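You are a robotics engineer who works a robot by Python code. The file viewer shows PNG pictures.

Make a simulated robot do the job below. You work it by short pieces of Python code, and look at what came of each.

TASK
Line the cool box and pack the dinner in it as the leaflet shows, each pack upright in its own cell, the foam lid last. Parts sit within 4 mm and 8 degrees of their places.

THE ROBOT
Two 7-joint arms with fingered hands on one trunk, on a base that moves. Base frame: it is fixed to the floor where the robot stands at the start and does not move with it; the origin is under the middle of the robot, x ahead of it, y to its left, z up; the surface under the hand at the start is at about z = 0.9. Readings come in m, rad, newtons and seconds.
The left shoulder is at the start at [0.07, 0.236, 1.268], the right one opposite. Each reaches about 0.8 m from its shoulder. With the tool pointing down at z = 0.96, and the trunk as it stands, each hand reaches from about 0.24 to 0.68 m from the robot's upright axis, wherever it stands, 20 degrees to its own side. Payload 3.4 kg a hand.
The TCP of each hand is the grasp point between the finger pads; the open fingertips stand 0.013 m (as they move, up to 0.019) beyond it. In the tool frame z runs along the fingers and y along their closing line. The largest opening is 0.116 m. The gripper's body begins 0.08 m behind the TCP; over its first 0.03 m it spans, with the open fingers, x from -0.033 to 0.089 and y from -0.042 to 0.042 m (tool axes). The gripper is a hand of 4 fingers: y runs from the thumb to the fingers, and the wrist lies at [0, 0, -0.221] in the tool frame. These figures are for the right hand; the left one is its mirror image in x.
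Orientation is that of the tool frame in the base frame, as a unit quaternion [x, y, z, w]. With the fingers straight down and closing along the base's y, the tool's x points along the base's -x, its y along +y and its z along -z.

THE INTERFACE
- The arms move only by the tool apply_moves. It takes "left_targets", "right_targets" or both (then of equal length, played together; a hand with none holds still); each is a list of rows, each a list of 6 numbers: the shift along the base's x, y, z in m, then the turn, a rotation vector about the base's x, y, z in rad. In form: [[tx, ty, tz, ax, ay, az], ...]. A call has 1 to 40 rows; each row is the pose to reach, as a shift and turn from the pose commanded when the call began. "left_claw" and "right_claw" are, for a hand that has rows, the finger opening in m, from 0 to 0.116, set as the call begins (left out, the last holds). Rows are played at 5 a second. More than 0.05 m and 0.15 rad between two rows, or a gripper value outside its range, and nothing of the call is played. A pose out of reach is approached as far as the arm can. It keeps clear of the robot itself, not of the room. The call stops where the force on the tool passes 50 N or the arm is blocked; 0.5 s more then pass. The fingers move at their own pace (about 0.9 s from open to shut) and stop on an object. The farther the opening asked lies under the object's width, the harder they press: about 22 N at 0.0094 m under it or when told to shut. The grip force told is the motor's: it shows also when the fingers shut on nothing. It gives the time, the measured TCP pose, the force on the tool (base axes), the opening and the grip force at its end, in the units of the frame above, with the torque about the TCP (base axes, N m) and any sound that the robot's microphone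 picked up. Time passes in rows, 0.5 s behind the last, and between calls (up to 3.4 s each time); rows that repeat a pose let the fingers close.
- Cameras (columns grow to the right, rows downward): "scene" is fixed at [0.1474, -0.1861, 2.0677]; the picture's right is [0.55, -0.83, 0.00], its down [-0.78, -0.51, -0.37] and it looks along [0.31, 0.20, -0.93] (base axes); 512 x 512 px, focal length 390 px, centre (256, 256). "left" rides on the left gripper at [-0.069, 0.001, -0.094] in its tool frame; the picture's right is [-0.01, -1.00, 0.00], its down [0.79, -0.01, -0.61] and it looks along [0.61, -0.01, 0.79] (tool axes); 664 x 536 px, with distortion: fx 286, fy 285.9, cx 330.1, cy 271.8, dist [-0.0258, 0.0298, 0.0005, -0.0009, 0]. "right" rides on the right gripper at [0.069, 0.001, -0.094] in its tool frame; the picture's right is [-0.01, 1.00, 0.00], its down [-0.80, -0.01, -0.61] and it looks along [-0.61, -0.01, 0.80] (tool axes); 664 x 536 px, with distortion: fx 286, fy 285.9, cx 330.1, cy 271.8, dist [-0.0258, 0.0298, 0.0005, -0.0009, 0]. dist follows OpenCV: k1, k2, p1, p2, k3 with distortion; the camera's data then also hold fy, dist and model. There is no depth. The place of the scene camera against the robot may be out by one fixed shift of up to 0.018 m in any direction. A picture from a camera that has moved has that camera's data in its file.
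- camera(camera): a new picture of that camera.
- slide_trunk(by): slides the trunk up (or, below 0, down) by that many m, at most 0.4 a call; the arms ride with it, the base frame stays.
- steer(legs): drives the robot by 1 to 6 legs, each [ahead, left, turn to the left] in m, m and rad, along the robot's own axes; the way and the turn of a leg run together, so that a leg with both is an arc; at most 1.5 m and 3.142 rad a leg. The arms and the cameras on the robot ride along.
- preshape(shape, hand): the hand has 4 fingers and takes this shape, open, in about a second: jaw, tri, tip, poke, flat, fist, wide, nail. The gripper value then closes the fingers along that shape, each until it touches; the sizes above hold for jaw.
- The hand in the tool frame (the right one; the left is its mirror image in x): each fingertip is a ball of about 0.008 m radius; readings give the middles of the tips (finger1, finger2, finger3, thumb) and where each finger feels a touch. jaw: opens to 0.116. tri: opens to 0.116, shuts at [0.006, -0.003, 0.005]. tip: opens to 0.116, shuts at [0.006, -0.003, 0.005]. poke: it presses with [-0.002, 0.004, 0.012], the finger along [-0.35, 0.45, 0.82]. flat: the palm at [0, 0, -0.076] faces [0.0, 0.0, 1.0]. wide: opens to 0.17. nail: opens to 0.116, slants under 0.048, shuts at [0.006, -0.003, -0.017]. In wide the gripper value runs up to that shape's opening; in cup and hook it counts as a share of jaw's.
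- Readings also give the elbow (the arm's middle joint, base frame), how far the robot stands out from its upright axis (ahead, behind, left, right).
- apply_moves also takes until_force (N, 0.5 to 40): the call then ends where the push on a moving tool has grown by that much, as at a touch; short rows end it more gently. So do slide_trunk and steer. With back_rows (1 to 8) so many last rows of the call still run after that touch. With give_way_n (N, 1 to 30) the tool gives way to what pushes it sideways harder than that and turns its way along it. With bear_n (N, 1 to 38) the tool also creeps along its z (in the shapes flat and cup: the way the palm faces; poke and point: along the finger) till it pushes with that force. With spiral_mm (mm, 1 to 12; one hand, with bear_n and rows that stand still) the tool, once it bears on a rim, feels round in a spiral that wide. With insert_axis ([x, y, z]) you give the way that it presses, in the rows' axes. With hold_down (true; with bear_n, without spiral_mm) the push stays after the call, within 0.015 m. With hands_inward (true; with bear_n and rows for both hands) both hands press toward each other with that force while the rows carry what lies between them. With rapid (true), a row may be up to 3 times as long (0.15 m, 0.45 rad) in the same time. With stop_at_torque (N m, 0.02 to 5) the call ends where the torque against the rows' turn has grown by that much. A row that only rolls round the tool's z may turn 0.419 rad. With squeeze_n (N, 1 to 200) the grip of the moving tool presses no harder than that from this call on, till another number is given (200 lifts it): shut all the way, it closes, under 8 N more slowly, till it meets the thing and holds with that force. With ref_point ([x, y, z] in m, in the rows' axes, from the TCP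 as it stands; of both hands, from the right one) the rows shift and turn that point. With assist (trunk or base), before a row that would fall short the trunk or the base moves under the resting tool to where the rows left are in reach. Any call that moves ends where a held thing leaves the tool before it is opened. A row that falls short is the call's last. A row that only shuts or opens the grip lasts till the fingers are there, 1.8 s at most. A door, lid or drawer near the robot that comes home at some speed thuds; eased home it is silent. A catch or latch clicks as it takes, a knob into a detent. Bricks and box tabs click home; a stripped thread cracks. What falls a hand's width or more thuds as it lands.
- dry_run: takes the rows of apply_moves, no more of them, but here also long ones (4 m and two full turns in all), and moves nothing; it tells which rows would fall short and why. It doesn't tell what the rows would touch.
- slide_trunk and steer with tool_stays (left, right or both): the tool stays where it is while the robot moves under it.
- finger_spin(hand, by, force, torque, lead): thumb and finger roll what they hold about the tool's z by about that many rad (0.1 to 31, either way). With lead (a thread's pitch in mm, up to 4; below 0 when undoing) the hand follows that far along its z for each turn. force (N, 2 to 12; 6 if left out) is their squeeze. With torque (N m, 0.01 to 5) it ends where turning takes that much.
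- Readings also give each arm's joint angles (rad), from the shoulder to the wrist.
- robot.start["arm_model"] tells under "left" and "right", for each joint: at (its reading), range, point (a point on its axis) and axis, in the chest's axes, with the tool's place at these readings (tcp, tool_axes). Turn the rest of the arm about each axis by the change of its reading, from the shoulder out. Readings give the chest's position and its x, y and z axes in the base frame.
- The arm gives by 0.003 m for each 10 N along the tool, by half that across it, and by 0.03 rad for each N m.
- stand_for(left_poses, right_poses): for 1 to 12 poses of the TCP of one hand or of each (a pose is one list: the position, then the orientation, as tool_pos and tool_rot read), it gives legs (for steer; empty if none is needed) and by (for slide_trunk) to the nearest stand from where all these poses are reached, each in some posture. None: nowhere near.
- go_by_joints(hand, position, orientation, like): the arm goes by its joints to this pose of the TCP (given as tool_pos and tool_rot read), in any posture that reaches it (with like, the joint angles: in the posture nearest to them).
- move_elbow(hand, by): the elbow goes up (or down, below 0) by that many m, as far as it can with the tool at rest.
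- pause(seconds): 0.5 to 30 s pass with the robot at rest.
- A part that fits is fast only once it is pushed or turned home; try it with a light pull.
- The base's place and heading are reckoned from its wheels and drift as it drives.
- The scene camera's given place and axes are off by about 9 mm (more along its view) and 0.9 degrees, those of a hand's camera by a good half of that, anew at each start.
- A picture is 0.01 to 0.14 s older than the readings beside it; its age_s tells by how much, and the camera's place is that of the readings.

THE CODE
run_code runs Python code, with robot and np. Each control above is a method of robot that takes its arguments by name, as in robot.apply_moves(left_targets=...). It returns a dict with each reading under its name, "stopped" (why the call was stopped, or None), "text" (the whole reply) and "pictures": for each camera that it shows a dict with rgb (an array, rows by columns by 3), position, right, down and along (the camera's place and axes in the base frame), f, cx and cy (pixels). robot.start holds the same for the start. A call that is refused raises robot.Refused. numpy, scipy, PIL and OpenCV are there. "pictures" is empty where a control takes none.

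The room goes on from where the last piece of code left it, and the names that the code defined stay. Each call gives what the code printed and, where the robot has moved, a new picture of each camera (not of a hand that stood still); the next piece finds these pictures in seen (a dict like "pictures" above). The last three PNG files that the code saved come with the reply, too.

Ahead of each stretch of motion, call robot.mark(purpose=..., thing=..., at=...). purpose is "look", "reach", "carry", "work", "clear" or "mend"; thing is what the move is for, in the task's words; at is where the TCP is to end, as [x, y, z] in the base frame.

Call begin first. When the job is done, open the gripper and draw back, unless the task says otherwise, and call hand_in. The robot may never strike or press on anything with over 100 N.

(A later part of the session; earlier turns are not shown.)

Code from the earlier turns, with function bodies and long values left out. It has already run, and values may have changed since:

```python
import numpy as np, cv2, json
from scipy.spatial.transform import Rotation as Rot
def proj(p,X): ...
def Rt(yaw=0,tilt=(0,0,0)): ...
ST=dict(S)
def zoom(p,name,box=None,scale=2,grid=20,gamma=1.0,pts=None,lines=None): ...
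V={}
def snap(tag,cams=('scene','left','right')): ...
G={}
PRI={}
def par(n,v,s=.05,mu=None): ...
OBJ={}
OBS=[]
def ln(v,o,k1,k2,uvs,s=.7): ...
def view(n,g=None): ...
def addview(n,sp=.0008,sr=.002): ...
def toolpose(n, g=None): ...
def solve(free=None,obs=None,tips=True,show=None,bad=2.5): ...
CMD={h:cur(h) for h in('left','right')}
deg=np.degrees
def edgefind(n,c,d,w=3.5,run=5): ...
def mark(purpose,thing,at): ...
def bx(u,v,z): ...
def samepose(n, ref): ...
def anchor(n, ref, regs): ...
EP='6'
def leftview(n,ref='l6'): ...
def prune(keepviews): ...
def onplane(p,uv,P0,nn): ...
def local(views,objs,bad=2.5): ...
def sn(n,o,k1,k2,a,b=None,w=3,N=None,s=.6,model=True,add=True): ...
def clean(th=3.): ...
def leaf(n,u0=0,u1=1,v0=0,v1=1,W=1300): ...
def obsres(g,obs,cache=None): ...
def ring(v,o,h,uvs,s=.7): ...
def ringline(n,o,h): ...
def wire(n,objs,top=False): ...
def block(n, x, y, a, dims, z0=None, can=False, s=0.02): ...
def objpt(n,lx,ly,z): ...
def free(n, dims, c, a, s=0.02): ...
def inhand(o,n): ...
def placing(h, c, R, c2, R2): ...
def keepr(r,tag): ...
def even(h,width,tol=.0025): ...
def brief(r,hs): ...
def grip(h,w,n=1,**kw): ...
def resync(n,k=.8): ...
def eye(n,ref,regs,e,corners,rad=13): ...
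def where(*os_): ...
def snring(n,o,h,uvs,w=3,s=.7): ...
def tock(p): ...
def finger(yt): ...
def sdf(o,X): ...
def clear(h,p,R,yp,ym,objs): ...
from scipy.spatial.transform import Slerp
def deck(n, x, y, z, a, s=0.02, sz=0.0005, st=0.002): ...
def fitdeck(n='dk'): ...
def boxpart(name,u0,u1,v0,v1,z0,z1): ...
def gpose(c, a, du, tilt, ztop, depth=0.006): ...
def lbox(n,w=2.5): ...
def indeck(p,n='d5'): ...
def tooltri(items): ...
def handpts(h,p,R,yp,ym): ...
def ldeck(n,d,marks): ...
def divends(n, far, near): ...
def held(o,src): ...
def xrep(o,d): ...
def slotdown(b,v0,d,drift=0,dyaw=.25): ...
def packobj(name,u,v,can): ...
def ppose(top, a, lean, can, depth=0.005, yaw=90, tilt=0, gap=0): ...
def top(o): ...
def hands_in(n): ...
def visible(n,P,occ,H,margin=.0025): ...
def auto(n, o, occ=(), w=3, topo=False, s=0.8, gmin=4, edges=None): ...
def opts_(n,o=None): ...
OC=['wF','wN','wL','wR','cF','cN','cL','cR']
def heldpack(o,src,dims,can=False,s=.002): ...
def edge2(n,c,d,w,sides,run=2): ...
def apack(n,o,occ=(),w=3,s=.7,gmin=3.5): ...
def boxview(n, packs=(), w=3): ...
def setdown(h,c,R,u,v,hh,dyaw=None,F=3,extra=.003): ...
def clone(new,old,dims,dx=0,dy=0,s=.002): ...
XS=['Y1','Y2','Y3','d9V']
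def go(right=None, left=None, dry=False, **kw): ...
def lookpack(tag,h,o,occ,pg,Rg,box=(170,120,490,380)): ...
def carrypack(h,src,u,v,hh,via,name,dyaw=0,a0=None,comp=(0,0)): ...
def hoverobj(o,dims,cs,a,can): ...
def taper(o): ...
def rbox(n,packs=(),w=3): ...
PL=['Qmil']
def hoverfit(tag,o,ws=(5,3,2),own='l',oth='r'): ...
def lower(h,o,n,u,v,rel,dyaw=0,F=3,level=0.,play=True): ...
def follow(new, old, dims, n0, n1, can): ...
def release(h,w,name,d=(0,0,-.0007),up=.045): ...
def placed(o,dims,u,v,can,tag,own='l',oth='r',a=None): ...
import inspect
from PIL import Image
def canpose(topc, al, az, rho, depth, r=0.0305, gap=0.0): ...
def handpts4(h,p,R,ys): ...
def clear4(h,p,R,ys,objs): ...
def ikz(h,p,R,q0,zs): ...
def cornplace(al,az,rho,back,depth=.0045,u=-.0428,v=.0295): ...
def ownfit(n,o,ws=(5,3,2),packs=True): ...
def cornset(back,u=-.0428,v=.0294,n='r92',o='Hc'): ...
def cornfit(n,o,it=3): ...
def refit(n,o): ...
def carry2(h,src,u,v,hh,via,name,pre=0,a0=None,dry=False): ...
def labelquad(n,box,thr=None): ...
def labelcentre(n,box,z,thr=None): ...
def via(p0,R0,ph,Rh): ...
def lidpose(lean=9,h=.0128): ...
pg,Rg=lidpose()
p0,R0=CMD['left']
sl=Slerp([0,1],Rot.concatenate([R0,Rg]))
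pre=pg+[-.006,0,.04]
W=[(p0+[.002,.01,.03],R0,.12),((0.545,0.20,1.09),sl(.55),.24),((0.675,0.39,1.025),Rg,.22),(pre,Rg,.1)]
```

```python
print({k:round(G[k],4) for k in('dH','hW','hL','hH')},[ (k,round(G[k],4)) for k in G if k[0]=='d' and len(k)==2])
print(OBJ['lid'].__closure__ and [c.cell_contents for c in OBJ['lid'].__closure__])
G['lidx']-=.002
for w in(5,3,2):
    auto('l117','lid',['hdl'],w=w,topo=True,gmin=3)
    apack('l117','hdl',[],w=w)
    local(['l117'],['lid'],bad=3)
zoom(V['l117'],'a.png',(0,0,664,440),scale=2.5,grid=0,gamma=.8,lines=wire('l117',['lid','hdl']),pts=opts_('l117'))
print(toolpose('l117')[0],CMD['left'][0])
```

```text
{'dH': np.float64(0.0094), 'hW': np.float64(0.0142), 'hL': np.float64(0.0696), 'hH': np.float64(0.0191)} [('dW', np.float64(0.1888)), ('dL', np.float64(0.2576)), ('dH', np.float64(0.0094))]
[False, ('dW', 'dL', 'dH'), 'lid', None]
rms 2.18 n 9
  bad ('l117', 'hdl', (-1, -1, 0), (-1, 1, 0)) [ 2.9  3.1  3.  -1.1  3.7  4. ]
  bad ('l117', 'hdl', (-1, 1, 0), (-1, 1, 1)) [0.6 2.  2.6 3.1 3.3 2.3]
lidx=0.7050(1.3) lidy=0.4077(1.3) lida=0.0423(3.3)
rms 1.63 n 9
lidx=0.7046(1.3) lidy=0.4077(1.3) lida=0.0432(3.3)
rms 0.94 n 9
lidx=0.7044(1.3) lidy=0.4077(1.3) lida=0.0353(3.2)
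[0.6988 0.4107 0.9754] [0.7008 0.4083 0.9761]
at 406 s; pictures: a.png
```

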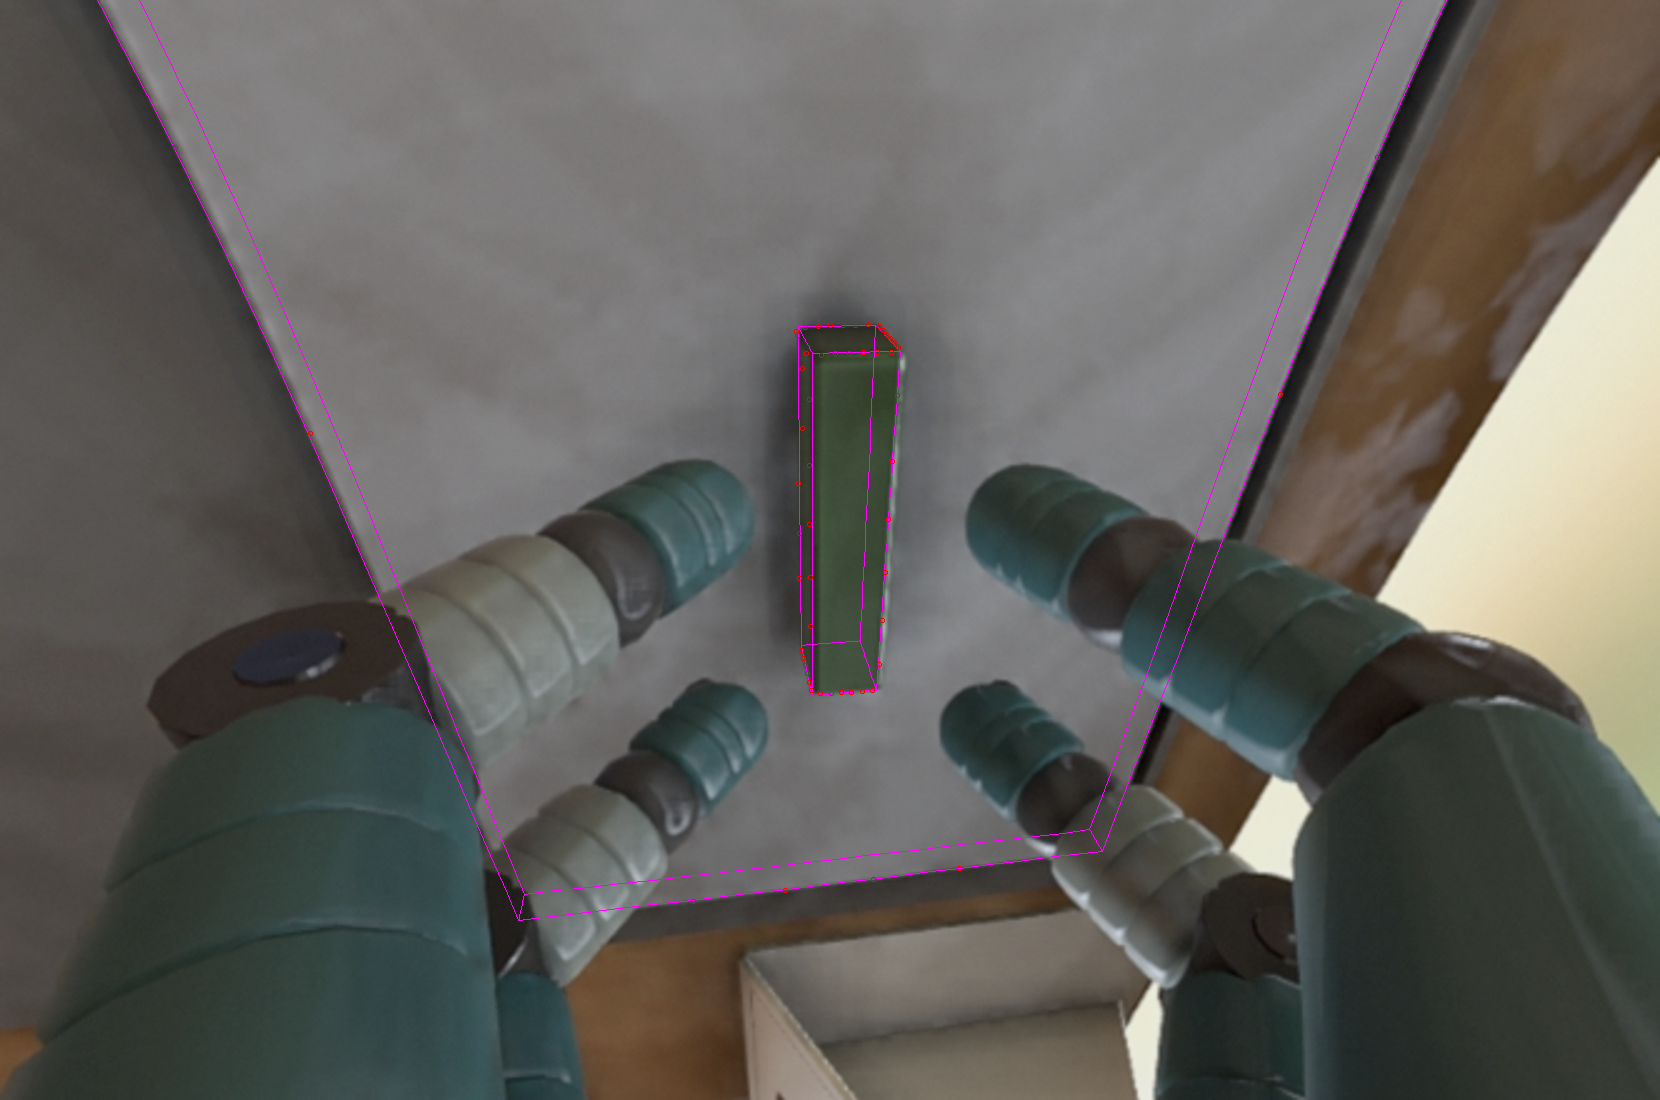

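```python
def dense(n,o,edges,occ=(),w=3,N=40,s=.8,gmin=3,keepobs=False,rng=(.04,.96)):
    H=hands_in(n);f=OBJ[o](G);p=view(n);oc=[(o,-.0003)]+[(x,.002) for x in occ];cnt=[]
    if not keepobs: OBS[:]=[x for x in OBS if not(x[0]==n and x[1]==o)]
    for k1,k2 in edges:
        a,b=f(k1),f(k2);P=a+np.linspace(*rng,N)[:,None]*(b-a);out=[]
        for q,q2,ok in zip(proj(p,P),proj(p,P+.01*(b-a)),visible(n,P,oc,H)):
            if ok:
                e,g=edgefind(n,q,(q2-q)/np.linalg.norm(q2-q),w,run=3)
                if e is not None and g>gmin: out.append(e)
        if out: ln(n,o,k1,k2,out,s)
        cnt.append(len(out))
    return cnt
TOPE=[((-1,-1,1),(-1,1,1)),((1,-1,1),(1,1,1)),((-1,-1,1),(1,-1,1)),((-1,1,1),(1,1,1))]
for w in(4,3,2):
    print(dense('l117','lid',TOPE,['hdl'],w=w))
    dense('l117','hdl',[((-1,-1,1),(1,-1,1)),((-1,1,0),(1,1,0))],[],w=2,N=4,rng=(.25,.75))
    local(['l117'],['lid'],bad=3)
zoom(V['l117'],'a.png',(0,0,664,440),scale=2.5,grid=0,gamma=.8,lines=wire('l117',['lid','hdl'],top=True),pts=opts_('l117'))
pg,Rg=lidpose()
print(toolpose('l117')[0],CMD['left'][0],pg,[round(G[f'l117_{i}'],4) for i in range(6)])
```

```text
[13, 16, 28, 0]
rms 0.21 n 9
lidx=0.7052(1.4) lidy=0.4079(1.3) lida=0.0384(3.0)
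[13, 15, 28, 0]
rms 0.2 n 9
lidx=0.7052(1.4) lidy=0.4079(1.3) lida=0.0388(3.0)
[13, 15, 28, 0]
rms 0.21 n 9
lidx=0.7052(1.4) lidy=0.4079(1.3) lida=0.0388(3.0)
[0.699  0.4108 0.9753] [0.7008 0.4083 0.9761] [0.7045 0.4079 0.9361] [np.float64(0.0), np.float64(0.0), np.float64(0.0001), np.float64(0.0012), np.float64(-0.0004), np.float64(0.0)]
at 406 s; pictures: a.png
```

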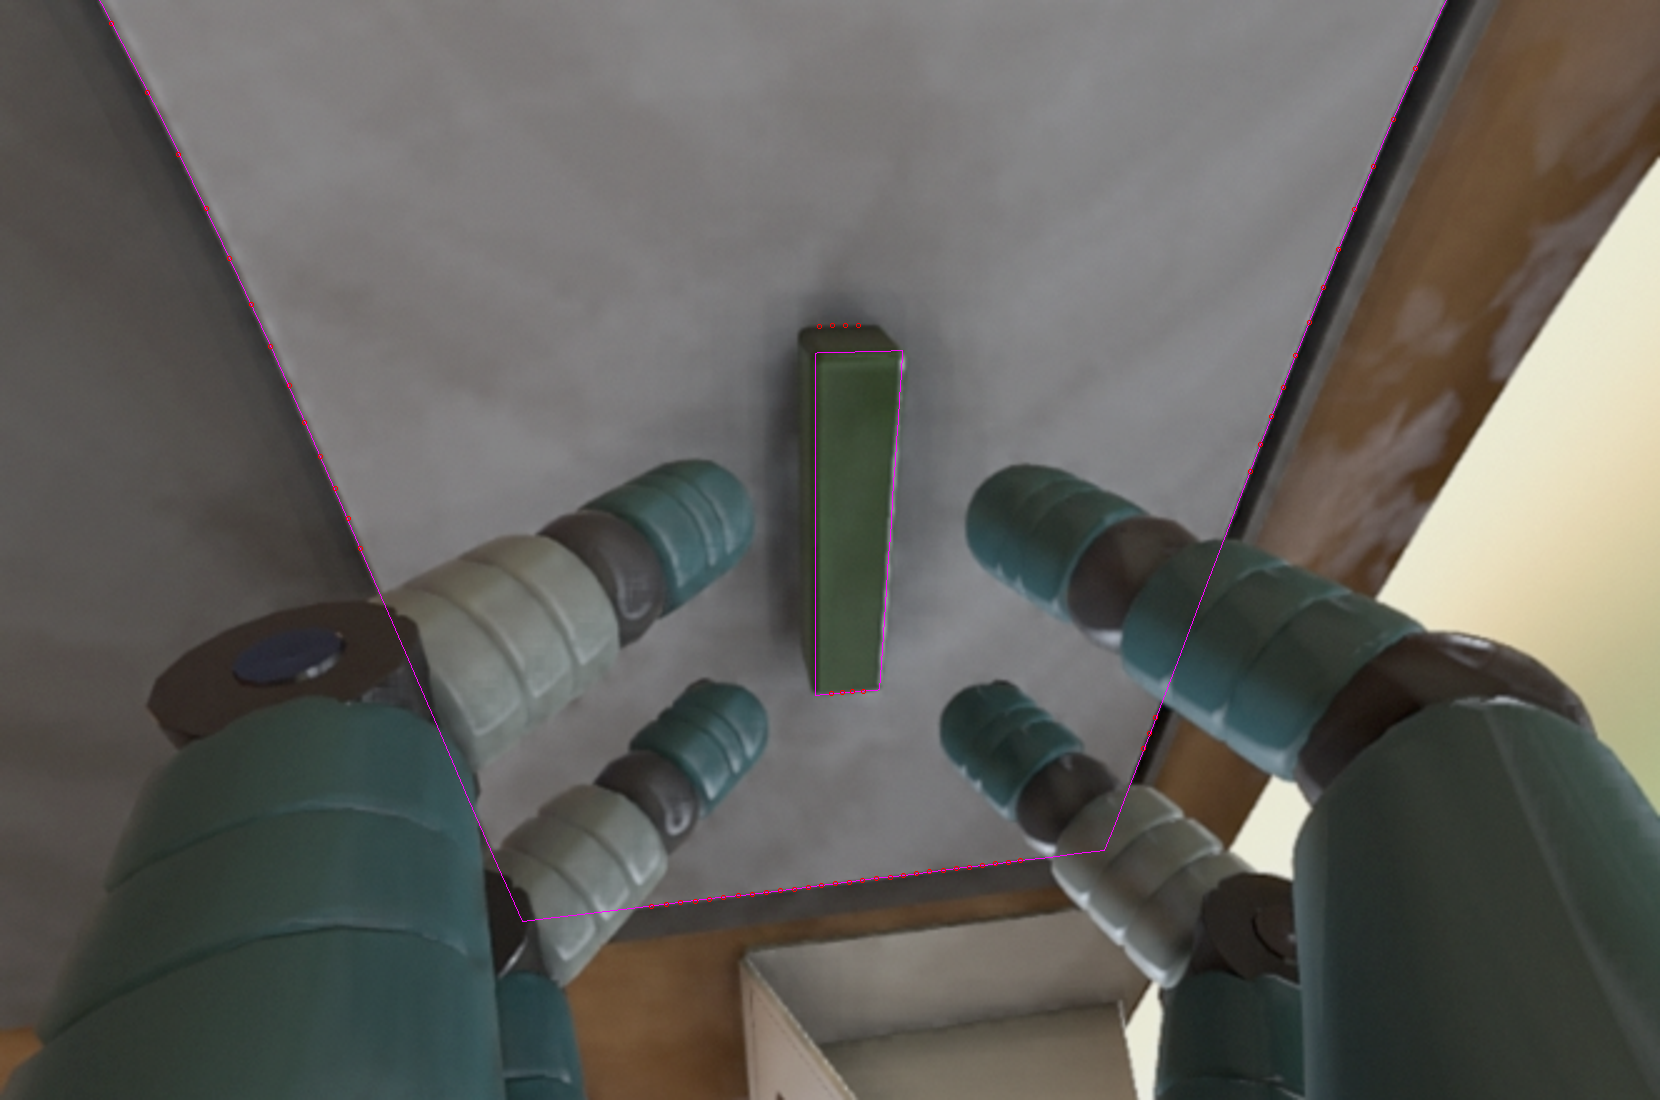

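```python
resync('l117',1.)
p0,R0=CMD['left'];dd=pg-p0;tgt=p0+dd*[1,.6,1]+[0,0,.0004]
go(left=[(tgt,Rg,.055)],sm=.3)
snap('118',('left',));addview('l118',.0013)
for w in(8,4,2):
    dense('l118','lid',TOPE,['hdl'],w=w)
    dense('l118','hdl',[((-1,-1,1),(1,-1,1)),((-1,1,0),(1,1,0))],[],w=w,N=4,rng=(.25,.75))
    local(['l118'],[],bad=3)
tp,TR=toolpose('l118');print(np.round((tp-pg)*1000,1),np.round(deg((Rot.from_matrix(TR)*Rg.inv()).as_rotvec()),2),clear('left',tp,Rot.from_matrix(TR),.022,.022,['lid','hdl']))
zoom(V['l118'],'a.png',(0,0,664,440),scale=2.5,grid=0,gamma=.8,lines=wire('l118',['lid','hdl'],top=True),pts=opts_('l118'))
```

```text
resync left [-1.8  2.5 -0.8] [-0.04  0.33  0.07]
t=408.5 stopped=None
 l pos [0.7057 0.406  0.9368] ypr [92.4  0.1 -8.7] F [-1.3, -0.1, 2.4] open 0.0285 grip 0.0 touch [[-0.0194, 0.0239, 0.0143], [0.0183, 0.023, 0.014], None, None]
  l meas-cmd mm [ 1.2 -3.1  0.3] deg [-0.11  0.31  0.13]
rms 0.23 n 6

rms 0.23 n 6

rms 0.23 n 6

[-0.1 -0.   0.5] [0.11 0.28 0.34] {'lid': 1.7, 'hdl': 6.5}
at 409 s; pictures: scene, left, a.png
```

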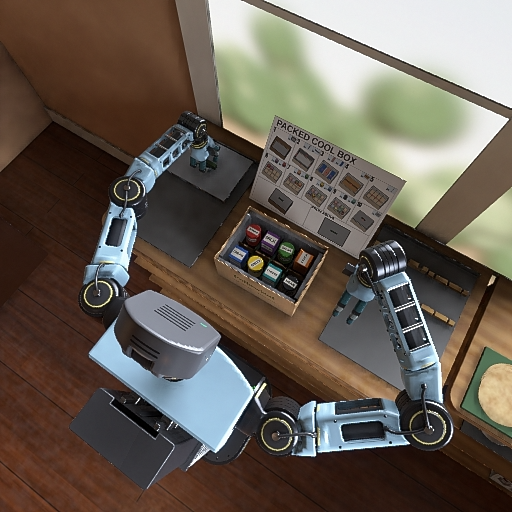

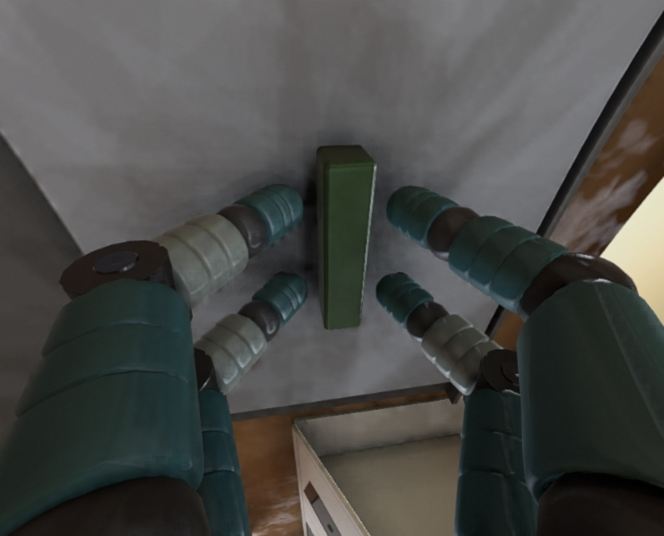

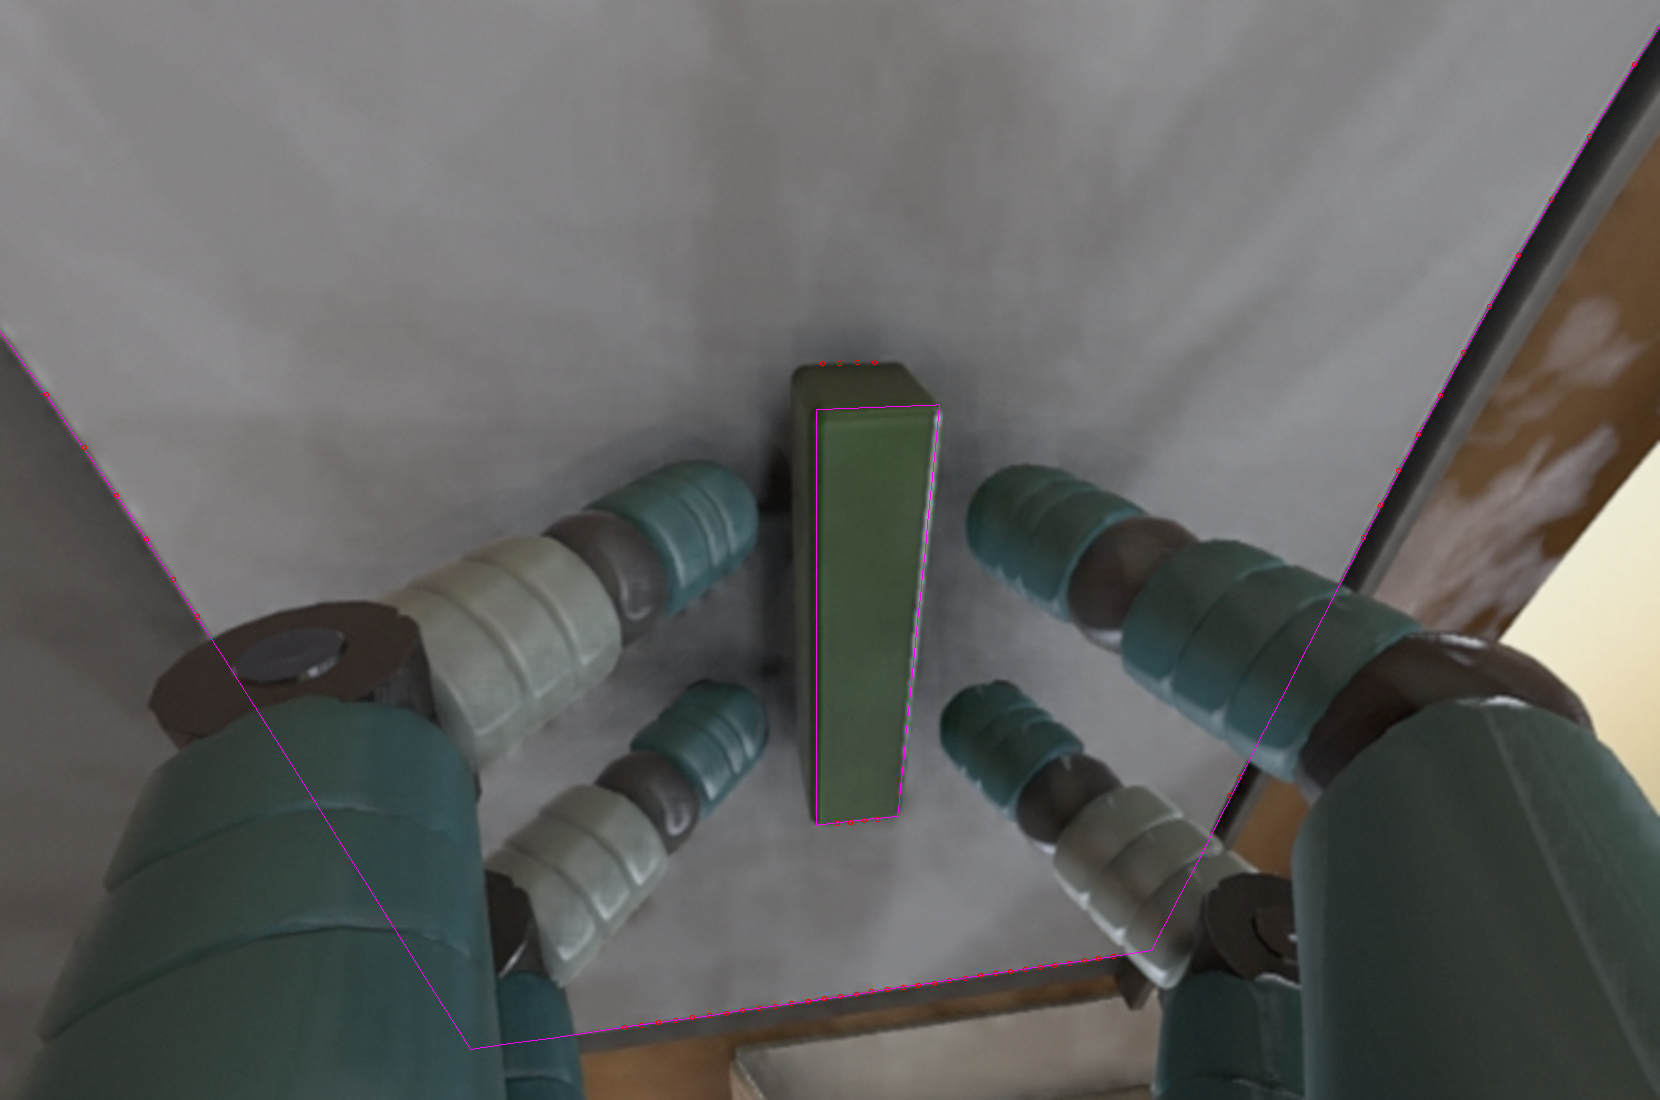

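```python
grip('left',0.0,squeeze_n=14)
print(ST['left_fingertips'])
snap('119',('left',));addview('l119',.0013)
for i in range(6): G[f'l119_{i}']=G[f'l118_{i}']
for w in(6,3,2):
    dense('l119','lid',TOPE,['hdl'],w=w)
    dense('l119','hdl',[((-1,-1,1),(1,-1,1)),((-1,1,0),(1,1,0))],[],w=w,N=4,rng=(.25,.75))
    local(['l119'],[],bad=3)
tp,TR=toolpose('l119');print(np.round((tp-pg)*1000,1),np.round(deg((Rot.from_matrix(TR)*Rg.inv()).as_rotvec()),2))
zoom(V['l119'],'a.png',(0,0,664,440),scale=2.5,grid=0,gamma=.8,lines=wire('l119',['lid','hdl'],top=True),pts=opts_('l119'))
```

```text
t=409.8 stopped=None
 l pos [0.7045 0.4079 0.9359] ypr [92.4  0.1 -8.8] F [0.07, 0.15, 0.84] open 0.0137 grip 13.4 touch [[-0.0195, 0.008, 0.0047], [0.0191, 0.0076, 0.0055], [0.0194, -0.0081, 0.0034], [-0.0184, -0.0081, 0.0032]]
[[-0.0189, 0.0133, 0.0034], [0.0196, 0.0135, 0.004], [0.0191, -0.0139, 0.0038], [-0.0183, -0.0137, 0.0033]]
rms 0.56 n 6

rms 0.27 n 6

rms 0.27 n 6

[-0.4 -0.3 -0.8] [0.02 0.31 0.28]
at 410 s; pictures: scene, left, a.png
```

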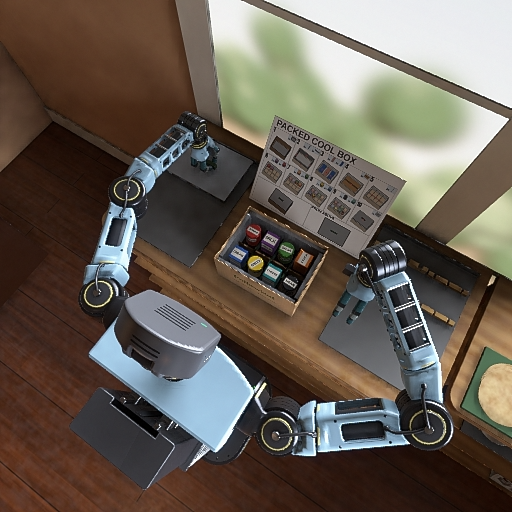

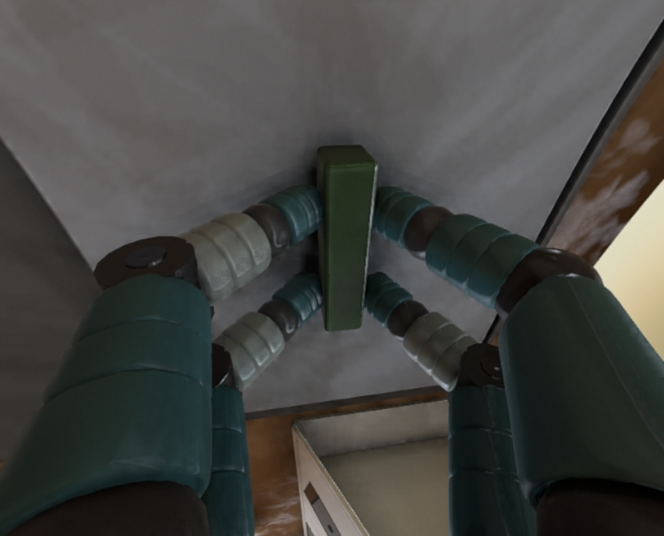

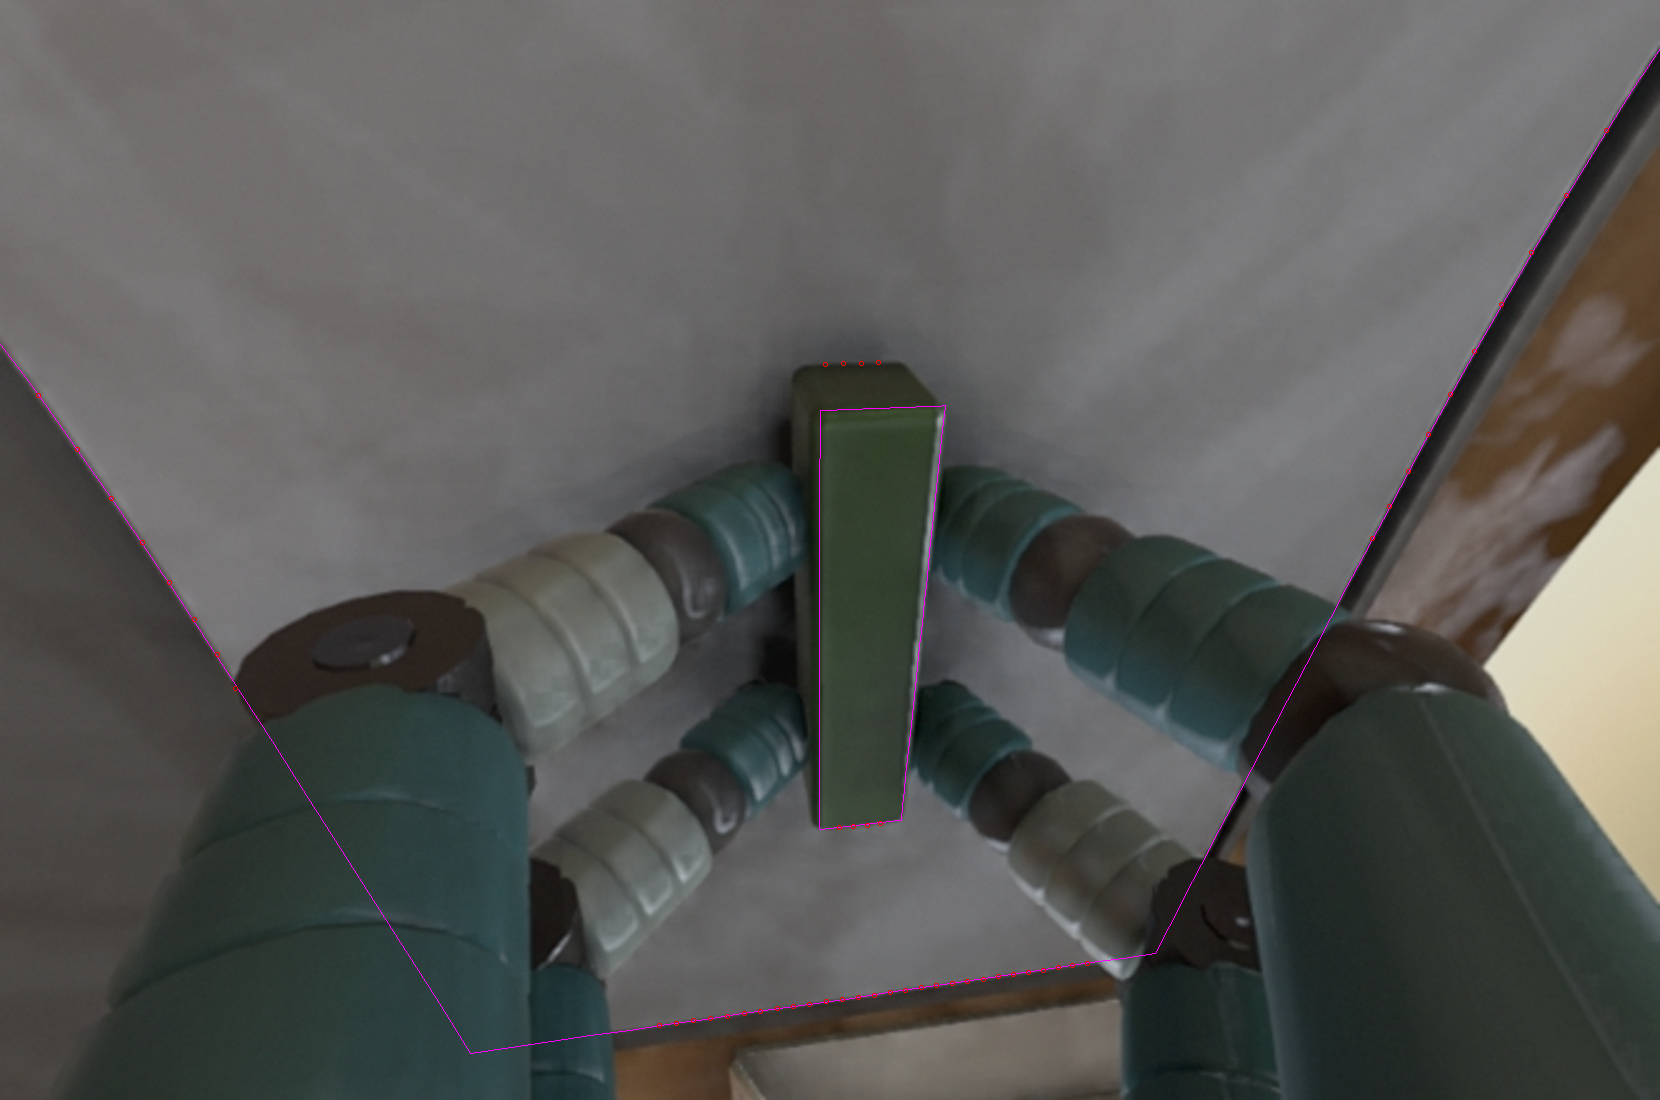

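```python
resync('l119',.9)
p0,R0=CMD['left'];mark('carry','foam lid',bx(0,0,1.05))
go(left=[(p0+[0,0,.015],R0,.05),(p0+[-.012,0,.045],R0,.1)],sm=.3)
snap('120',('left',));addview('l120',.0013)
def lidobj(o,c,e):
    free(o,('dW','dL','dH'),c,e[0],.005);par(o+'p',e[1],.08);par(o+'r',e[2],.03);PRI[o+'a']=(e[0],.03)
    F0=OBJ[o]
    OBJ[o+'H']=lambda g:(lambda k:F0(g)((k[0]*g['hW']/g['dW'],k[1]*g['hL']/g['dL'],1+k[2]*g['hH']/g['dH'])))
def ride(c,R,n0,n1):
    t0,T0=toolpose(n0);t1,T1=toolpose(n1);return t1+T1@T0.T@(c-t0),(Rot.from_matrix(T1@T0.T)*R).as_euler('ZYX')
c,e=ride(OBJ['lid'](G)((0,0,.5)),Rot.from_euler('z',G['lida']),'l119','l120');lidobj('L1',c,e)
zoom(V['l120'],'a.png',(0,0,664,440),scale=2.5,grid=20,gamma=.8,lines=wire('l120',['L1','L1H'],top=True))
```

```text
resync left [-0.4 -1.5 -1.2] [0.02 0.31 0.28]
t=411.4 stopped=None
 l pos [0.6934 0.4058 0.9811] ypr [91.8  0.1 -8.8] F [-0.3, 0.5, -1.1] open 0.0140 grip 14.2 touch [[-0.0179, 0.0077, 0.0055], [0.019, 0.0078, 0.0047], [0.019, -0.0078, 0.0026], [-0.0175, -0.0066, 0.0027]]
  l meas-cmd mm [ 1.2 -1.9  0.7] deg [-0.08 -0.03 -0.61]
at 411 s; pictures: scene, left, a.png
```

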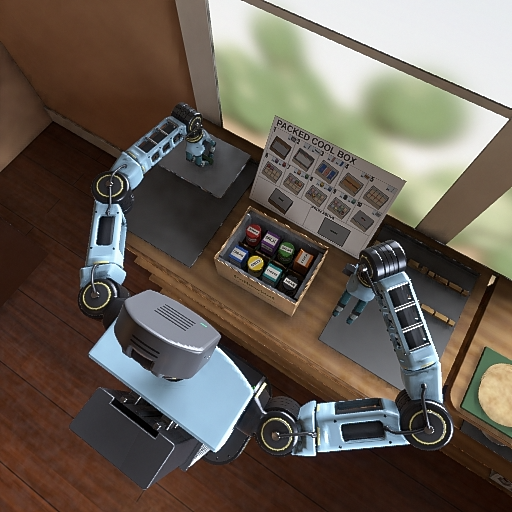

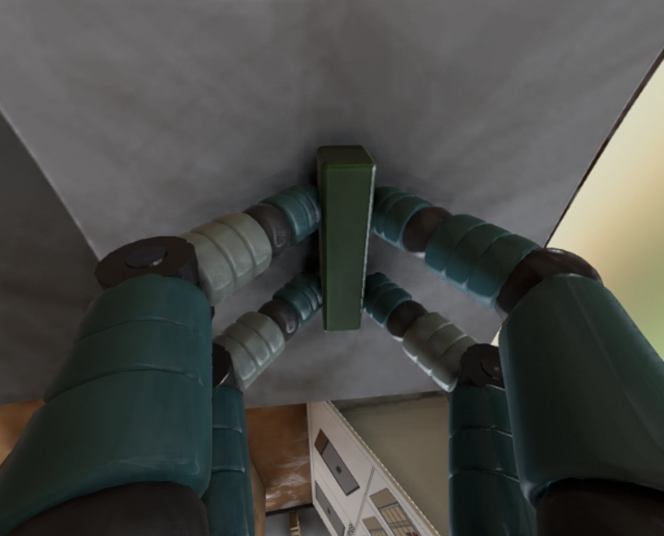

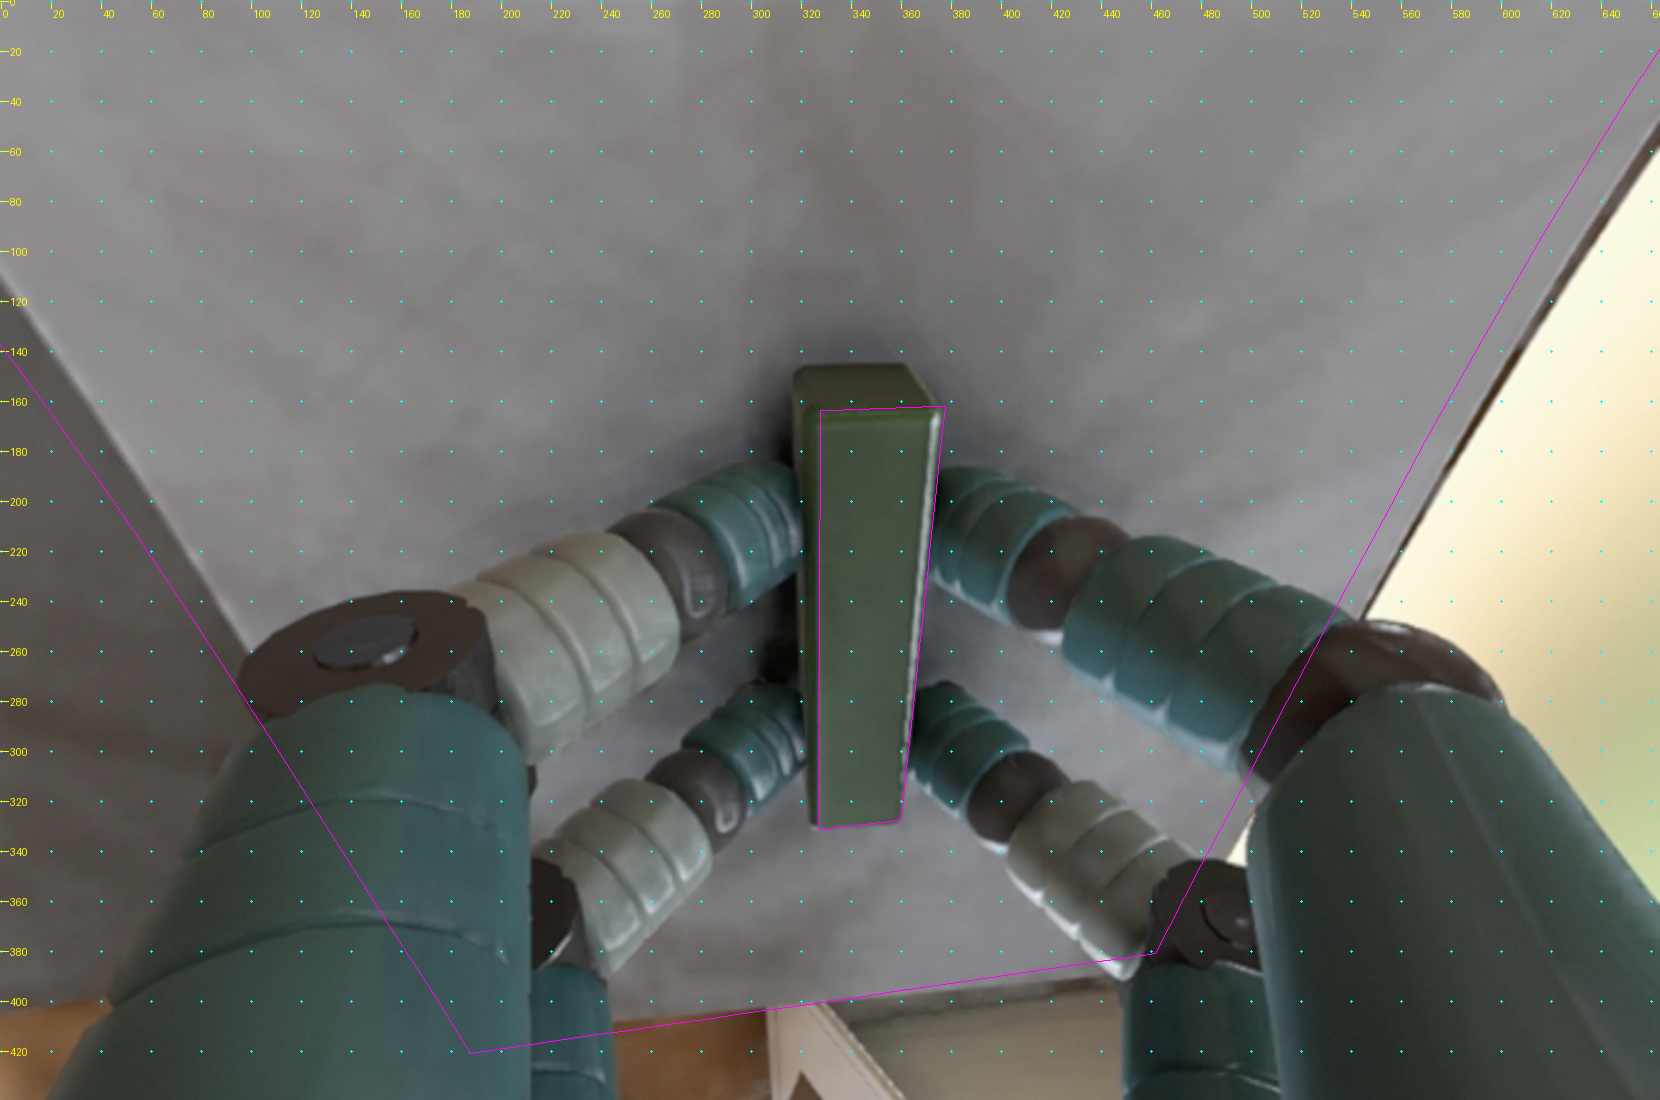

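```python
def lidfit(n,o,ws=(8,4,2),occ=(),solveit=True):
    for w in ws:
        c1=dense(n,o,TOPE,[o+'H']+list(occ),w=w)
        dense(n,o+'H',[((-1,-1,1),(1,-1,1)),((-1,1,0),(1,1,0))],[],w=min(w,4),N=4,rng=(.25,.75))
        solve(free=lambda m:m[:-1]==o,obs=[x for x in OBS if x[0]==n and x[1] in(o,o+'H')],tips=False,bad=3)
    print(c1)
G['L1p']=-.062;G['L1x']+=.0008
lidfit('l120','L1')
c,R=inhand('L1','l120')
zoom(V['l120'],'a.png',(0,0,664,440),scale=2.5,grid=0,gamma=.8,lines=wire('l120',['L1','L1H'],top=True),pts=opts_('l120'))
```

```text
rms 0.26 n 6
L1x=0.6942(0.3) L1y=0.4075(0.1) L1z=0.9605(0.1) L1a=0.0265(5.3) L1p=-0.0525(4.1) L1r=0.0010(1.0)
rms 0.25 n 6
L1x=0.6942(0.3) L1y=0.4075(0.1) L1z=0.9605(0.1) L1a=0.0264(5.3) L1p=-0.0523(4.0) L1r=0.0010(1.0)
rms 0.25 n 6
L1x=0.6942(0.3) L1y=0.4075(0.1) L1z=0.9605(0.1) L1a=0.0264(5.3) L1p=-0.0523(4.0) L1r=0.0010(1.0)
[8, 9, 28, 0]
tool [0.6918 0.4069 0.9808] cmd [0.6922 0.4077 0.9804] in hand [-0.6  0.6 20.4] obj in box [205.8 379.9 960.5] ypr [-1.27 -3.    0.06]
at 411 s; pictures: a.png
```

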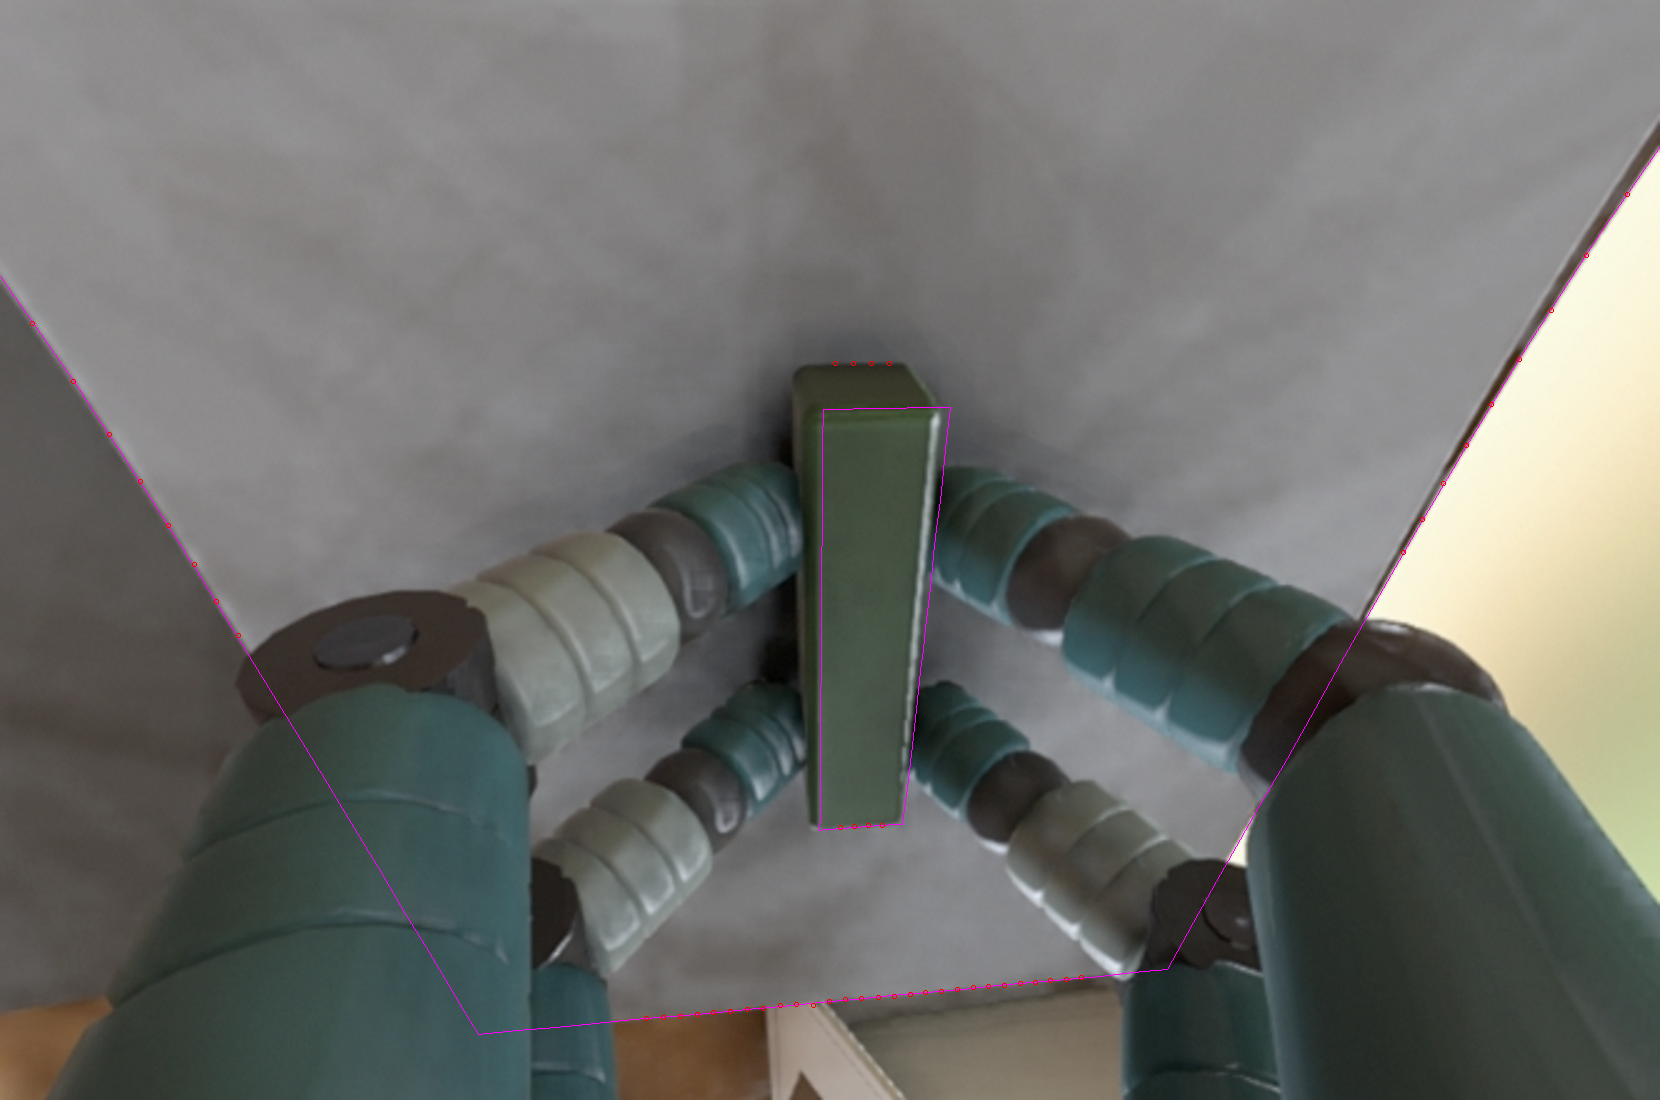

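```python
def lidfit(n,o,ws=(3,2,2),occ=(),edges=TOPE):
    for w in ws:
        c1=dense(n,o,edges,[o+'H']+list(occ),w=w)
        dense(n,o+'H',[((-1,-1,1),(1,-1,1)),((-1,1,0),(1,1,0))],[],w=min(w,4),N=4,rng=(.25,.75))
        dense(n,o+'H',[((-1,-1,0),(-1,1,0)),((1,-1,1),(1,1,1))],[],w=max(w,3),N=12,keepobs=True,s=1.5)
        solve(free=lambda m:m[:-1]==o,obs=[x for x in OBS if x[0]==n and x[1] in(o,o+'H')],tips=False,bad=3)
    print(c1)
c,e=ride(OBJ['lid'](G)((0,0,.5)),Rot.from_euler('z',G['lida']),'l119','l120')
G['L1x']=c[0]+.0006;G['L1p']=-.052;G['L1a']=e[0];G['L1z']-=.0005
lidfit('l120','L1')
c,R=inhand('L1','l120')
zoom(V['l120'],'a.png',(0,0,664,440),scale=2.5,grid=0,gamma=.8,lines=wire('l120',['L1','L1H'],top=True),pts=opts_('l120'))
```

```text
rms 0.63 n 6
L1x=0.6937(0.1) L1y=0.4073(0.1) L1z=0.9599(0.1) L1a=0.0391(4.1) L1p=-0.0565(1.8) L1r=-0.0043(1.0)
rms 0.58 n 6
L1x=0.6936(0.1) L1y=0.4072(0.1) L1z=0.9598(0.1) L1a=0.0365(4.1) L1p=-0.0553(1.8) L1r=-0.0043(0.9)
rms 0.34 n 6
L1x=0.6936(0.1) L1y=0.4072(0.1) L1z=0.9597(0.1) L1a=0.0314(4.0) L1p=-0.0533(1.8) L1r=-0.0042(0.9)
[8, 9, 28, 0]
tool [0.6918 0.4069 0.9808] cmd [0.6922 0.4077 0.9804] in hand [-0.3  1.4 21.1] obj in box [205.2 379.6 959.7] ypr [-0.99 -3.05 -0.24]
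at 411 s; pictures: a.png
```

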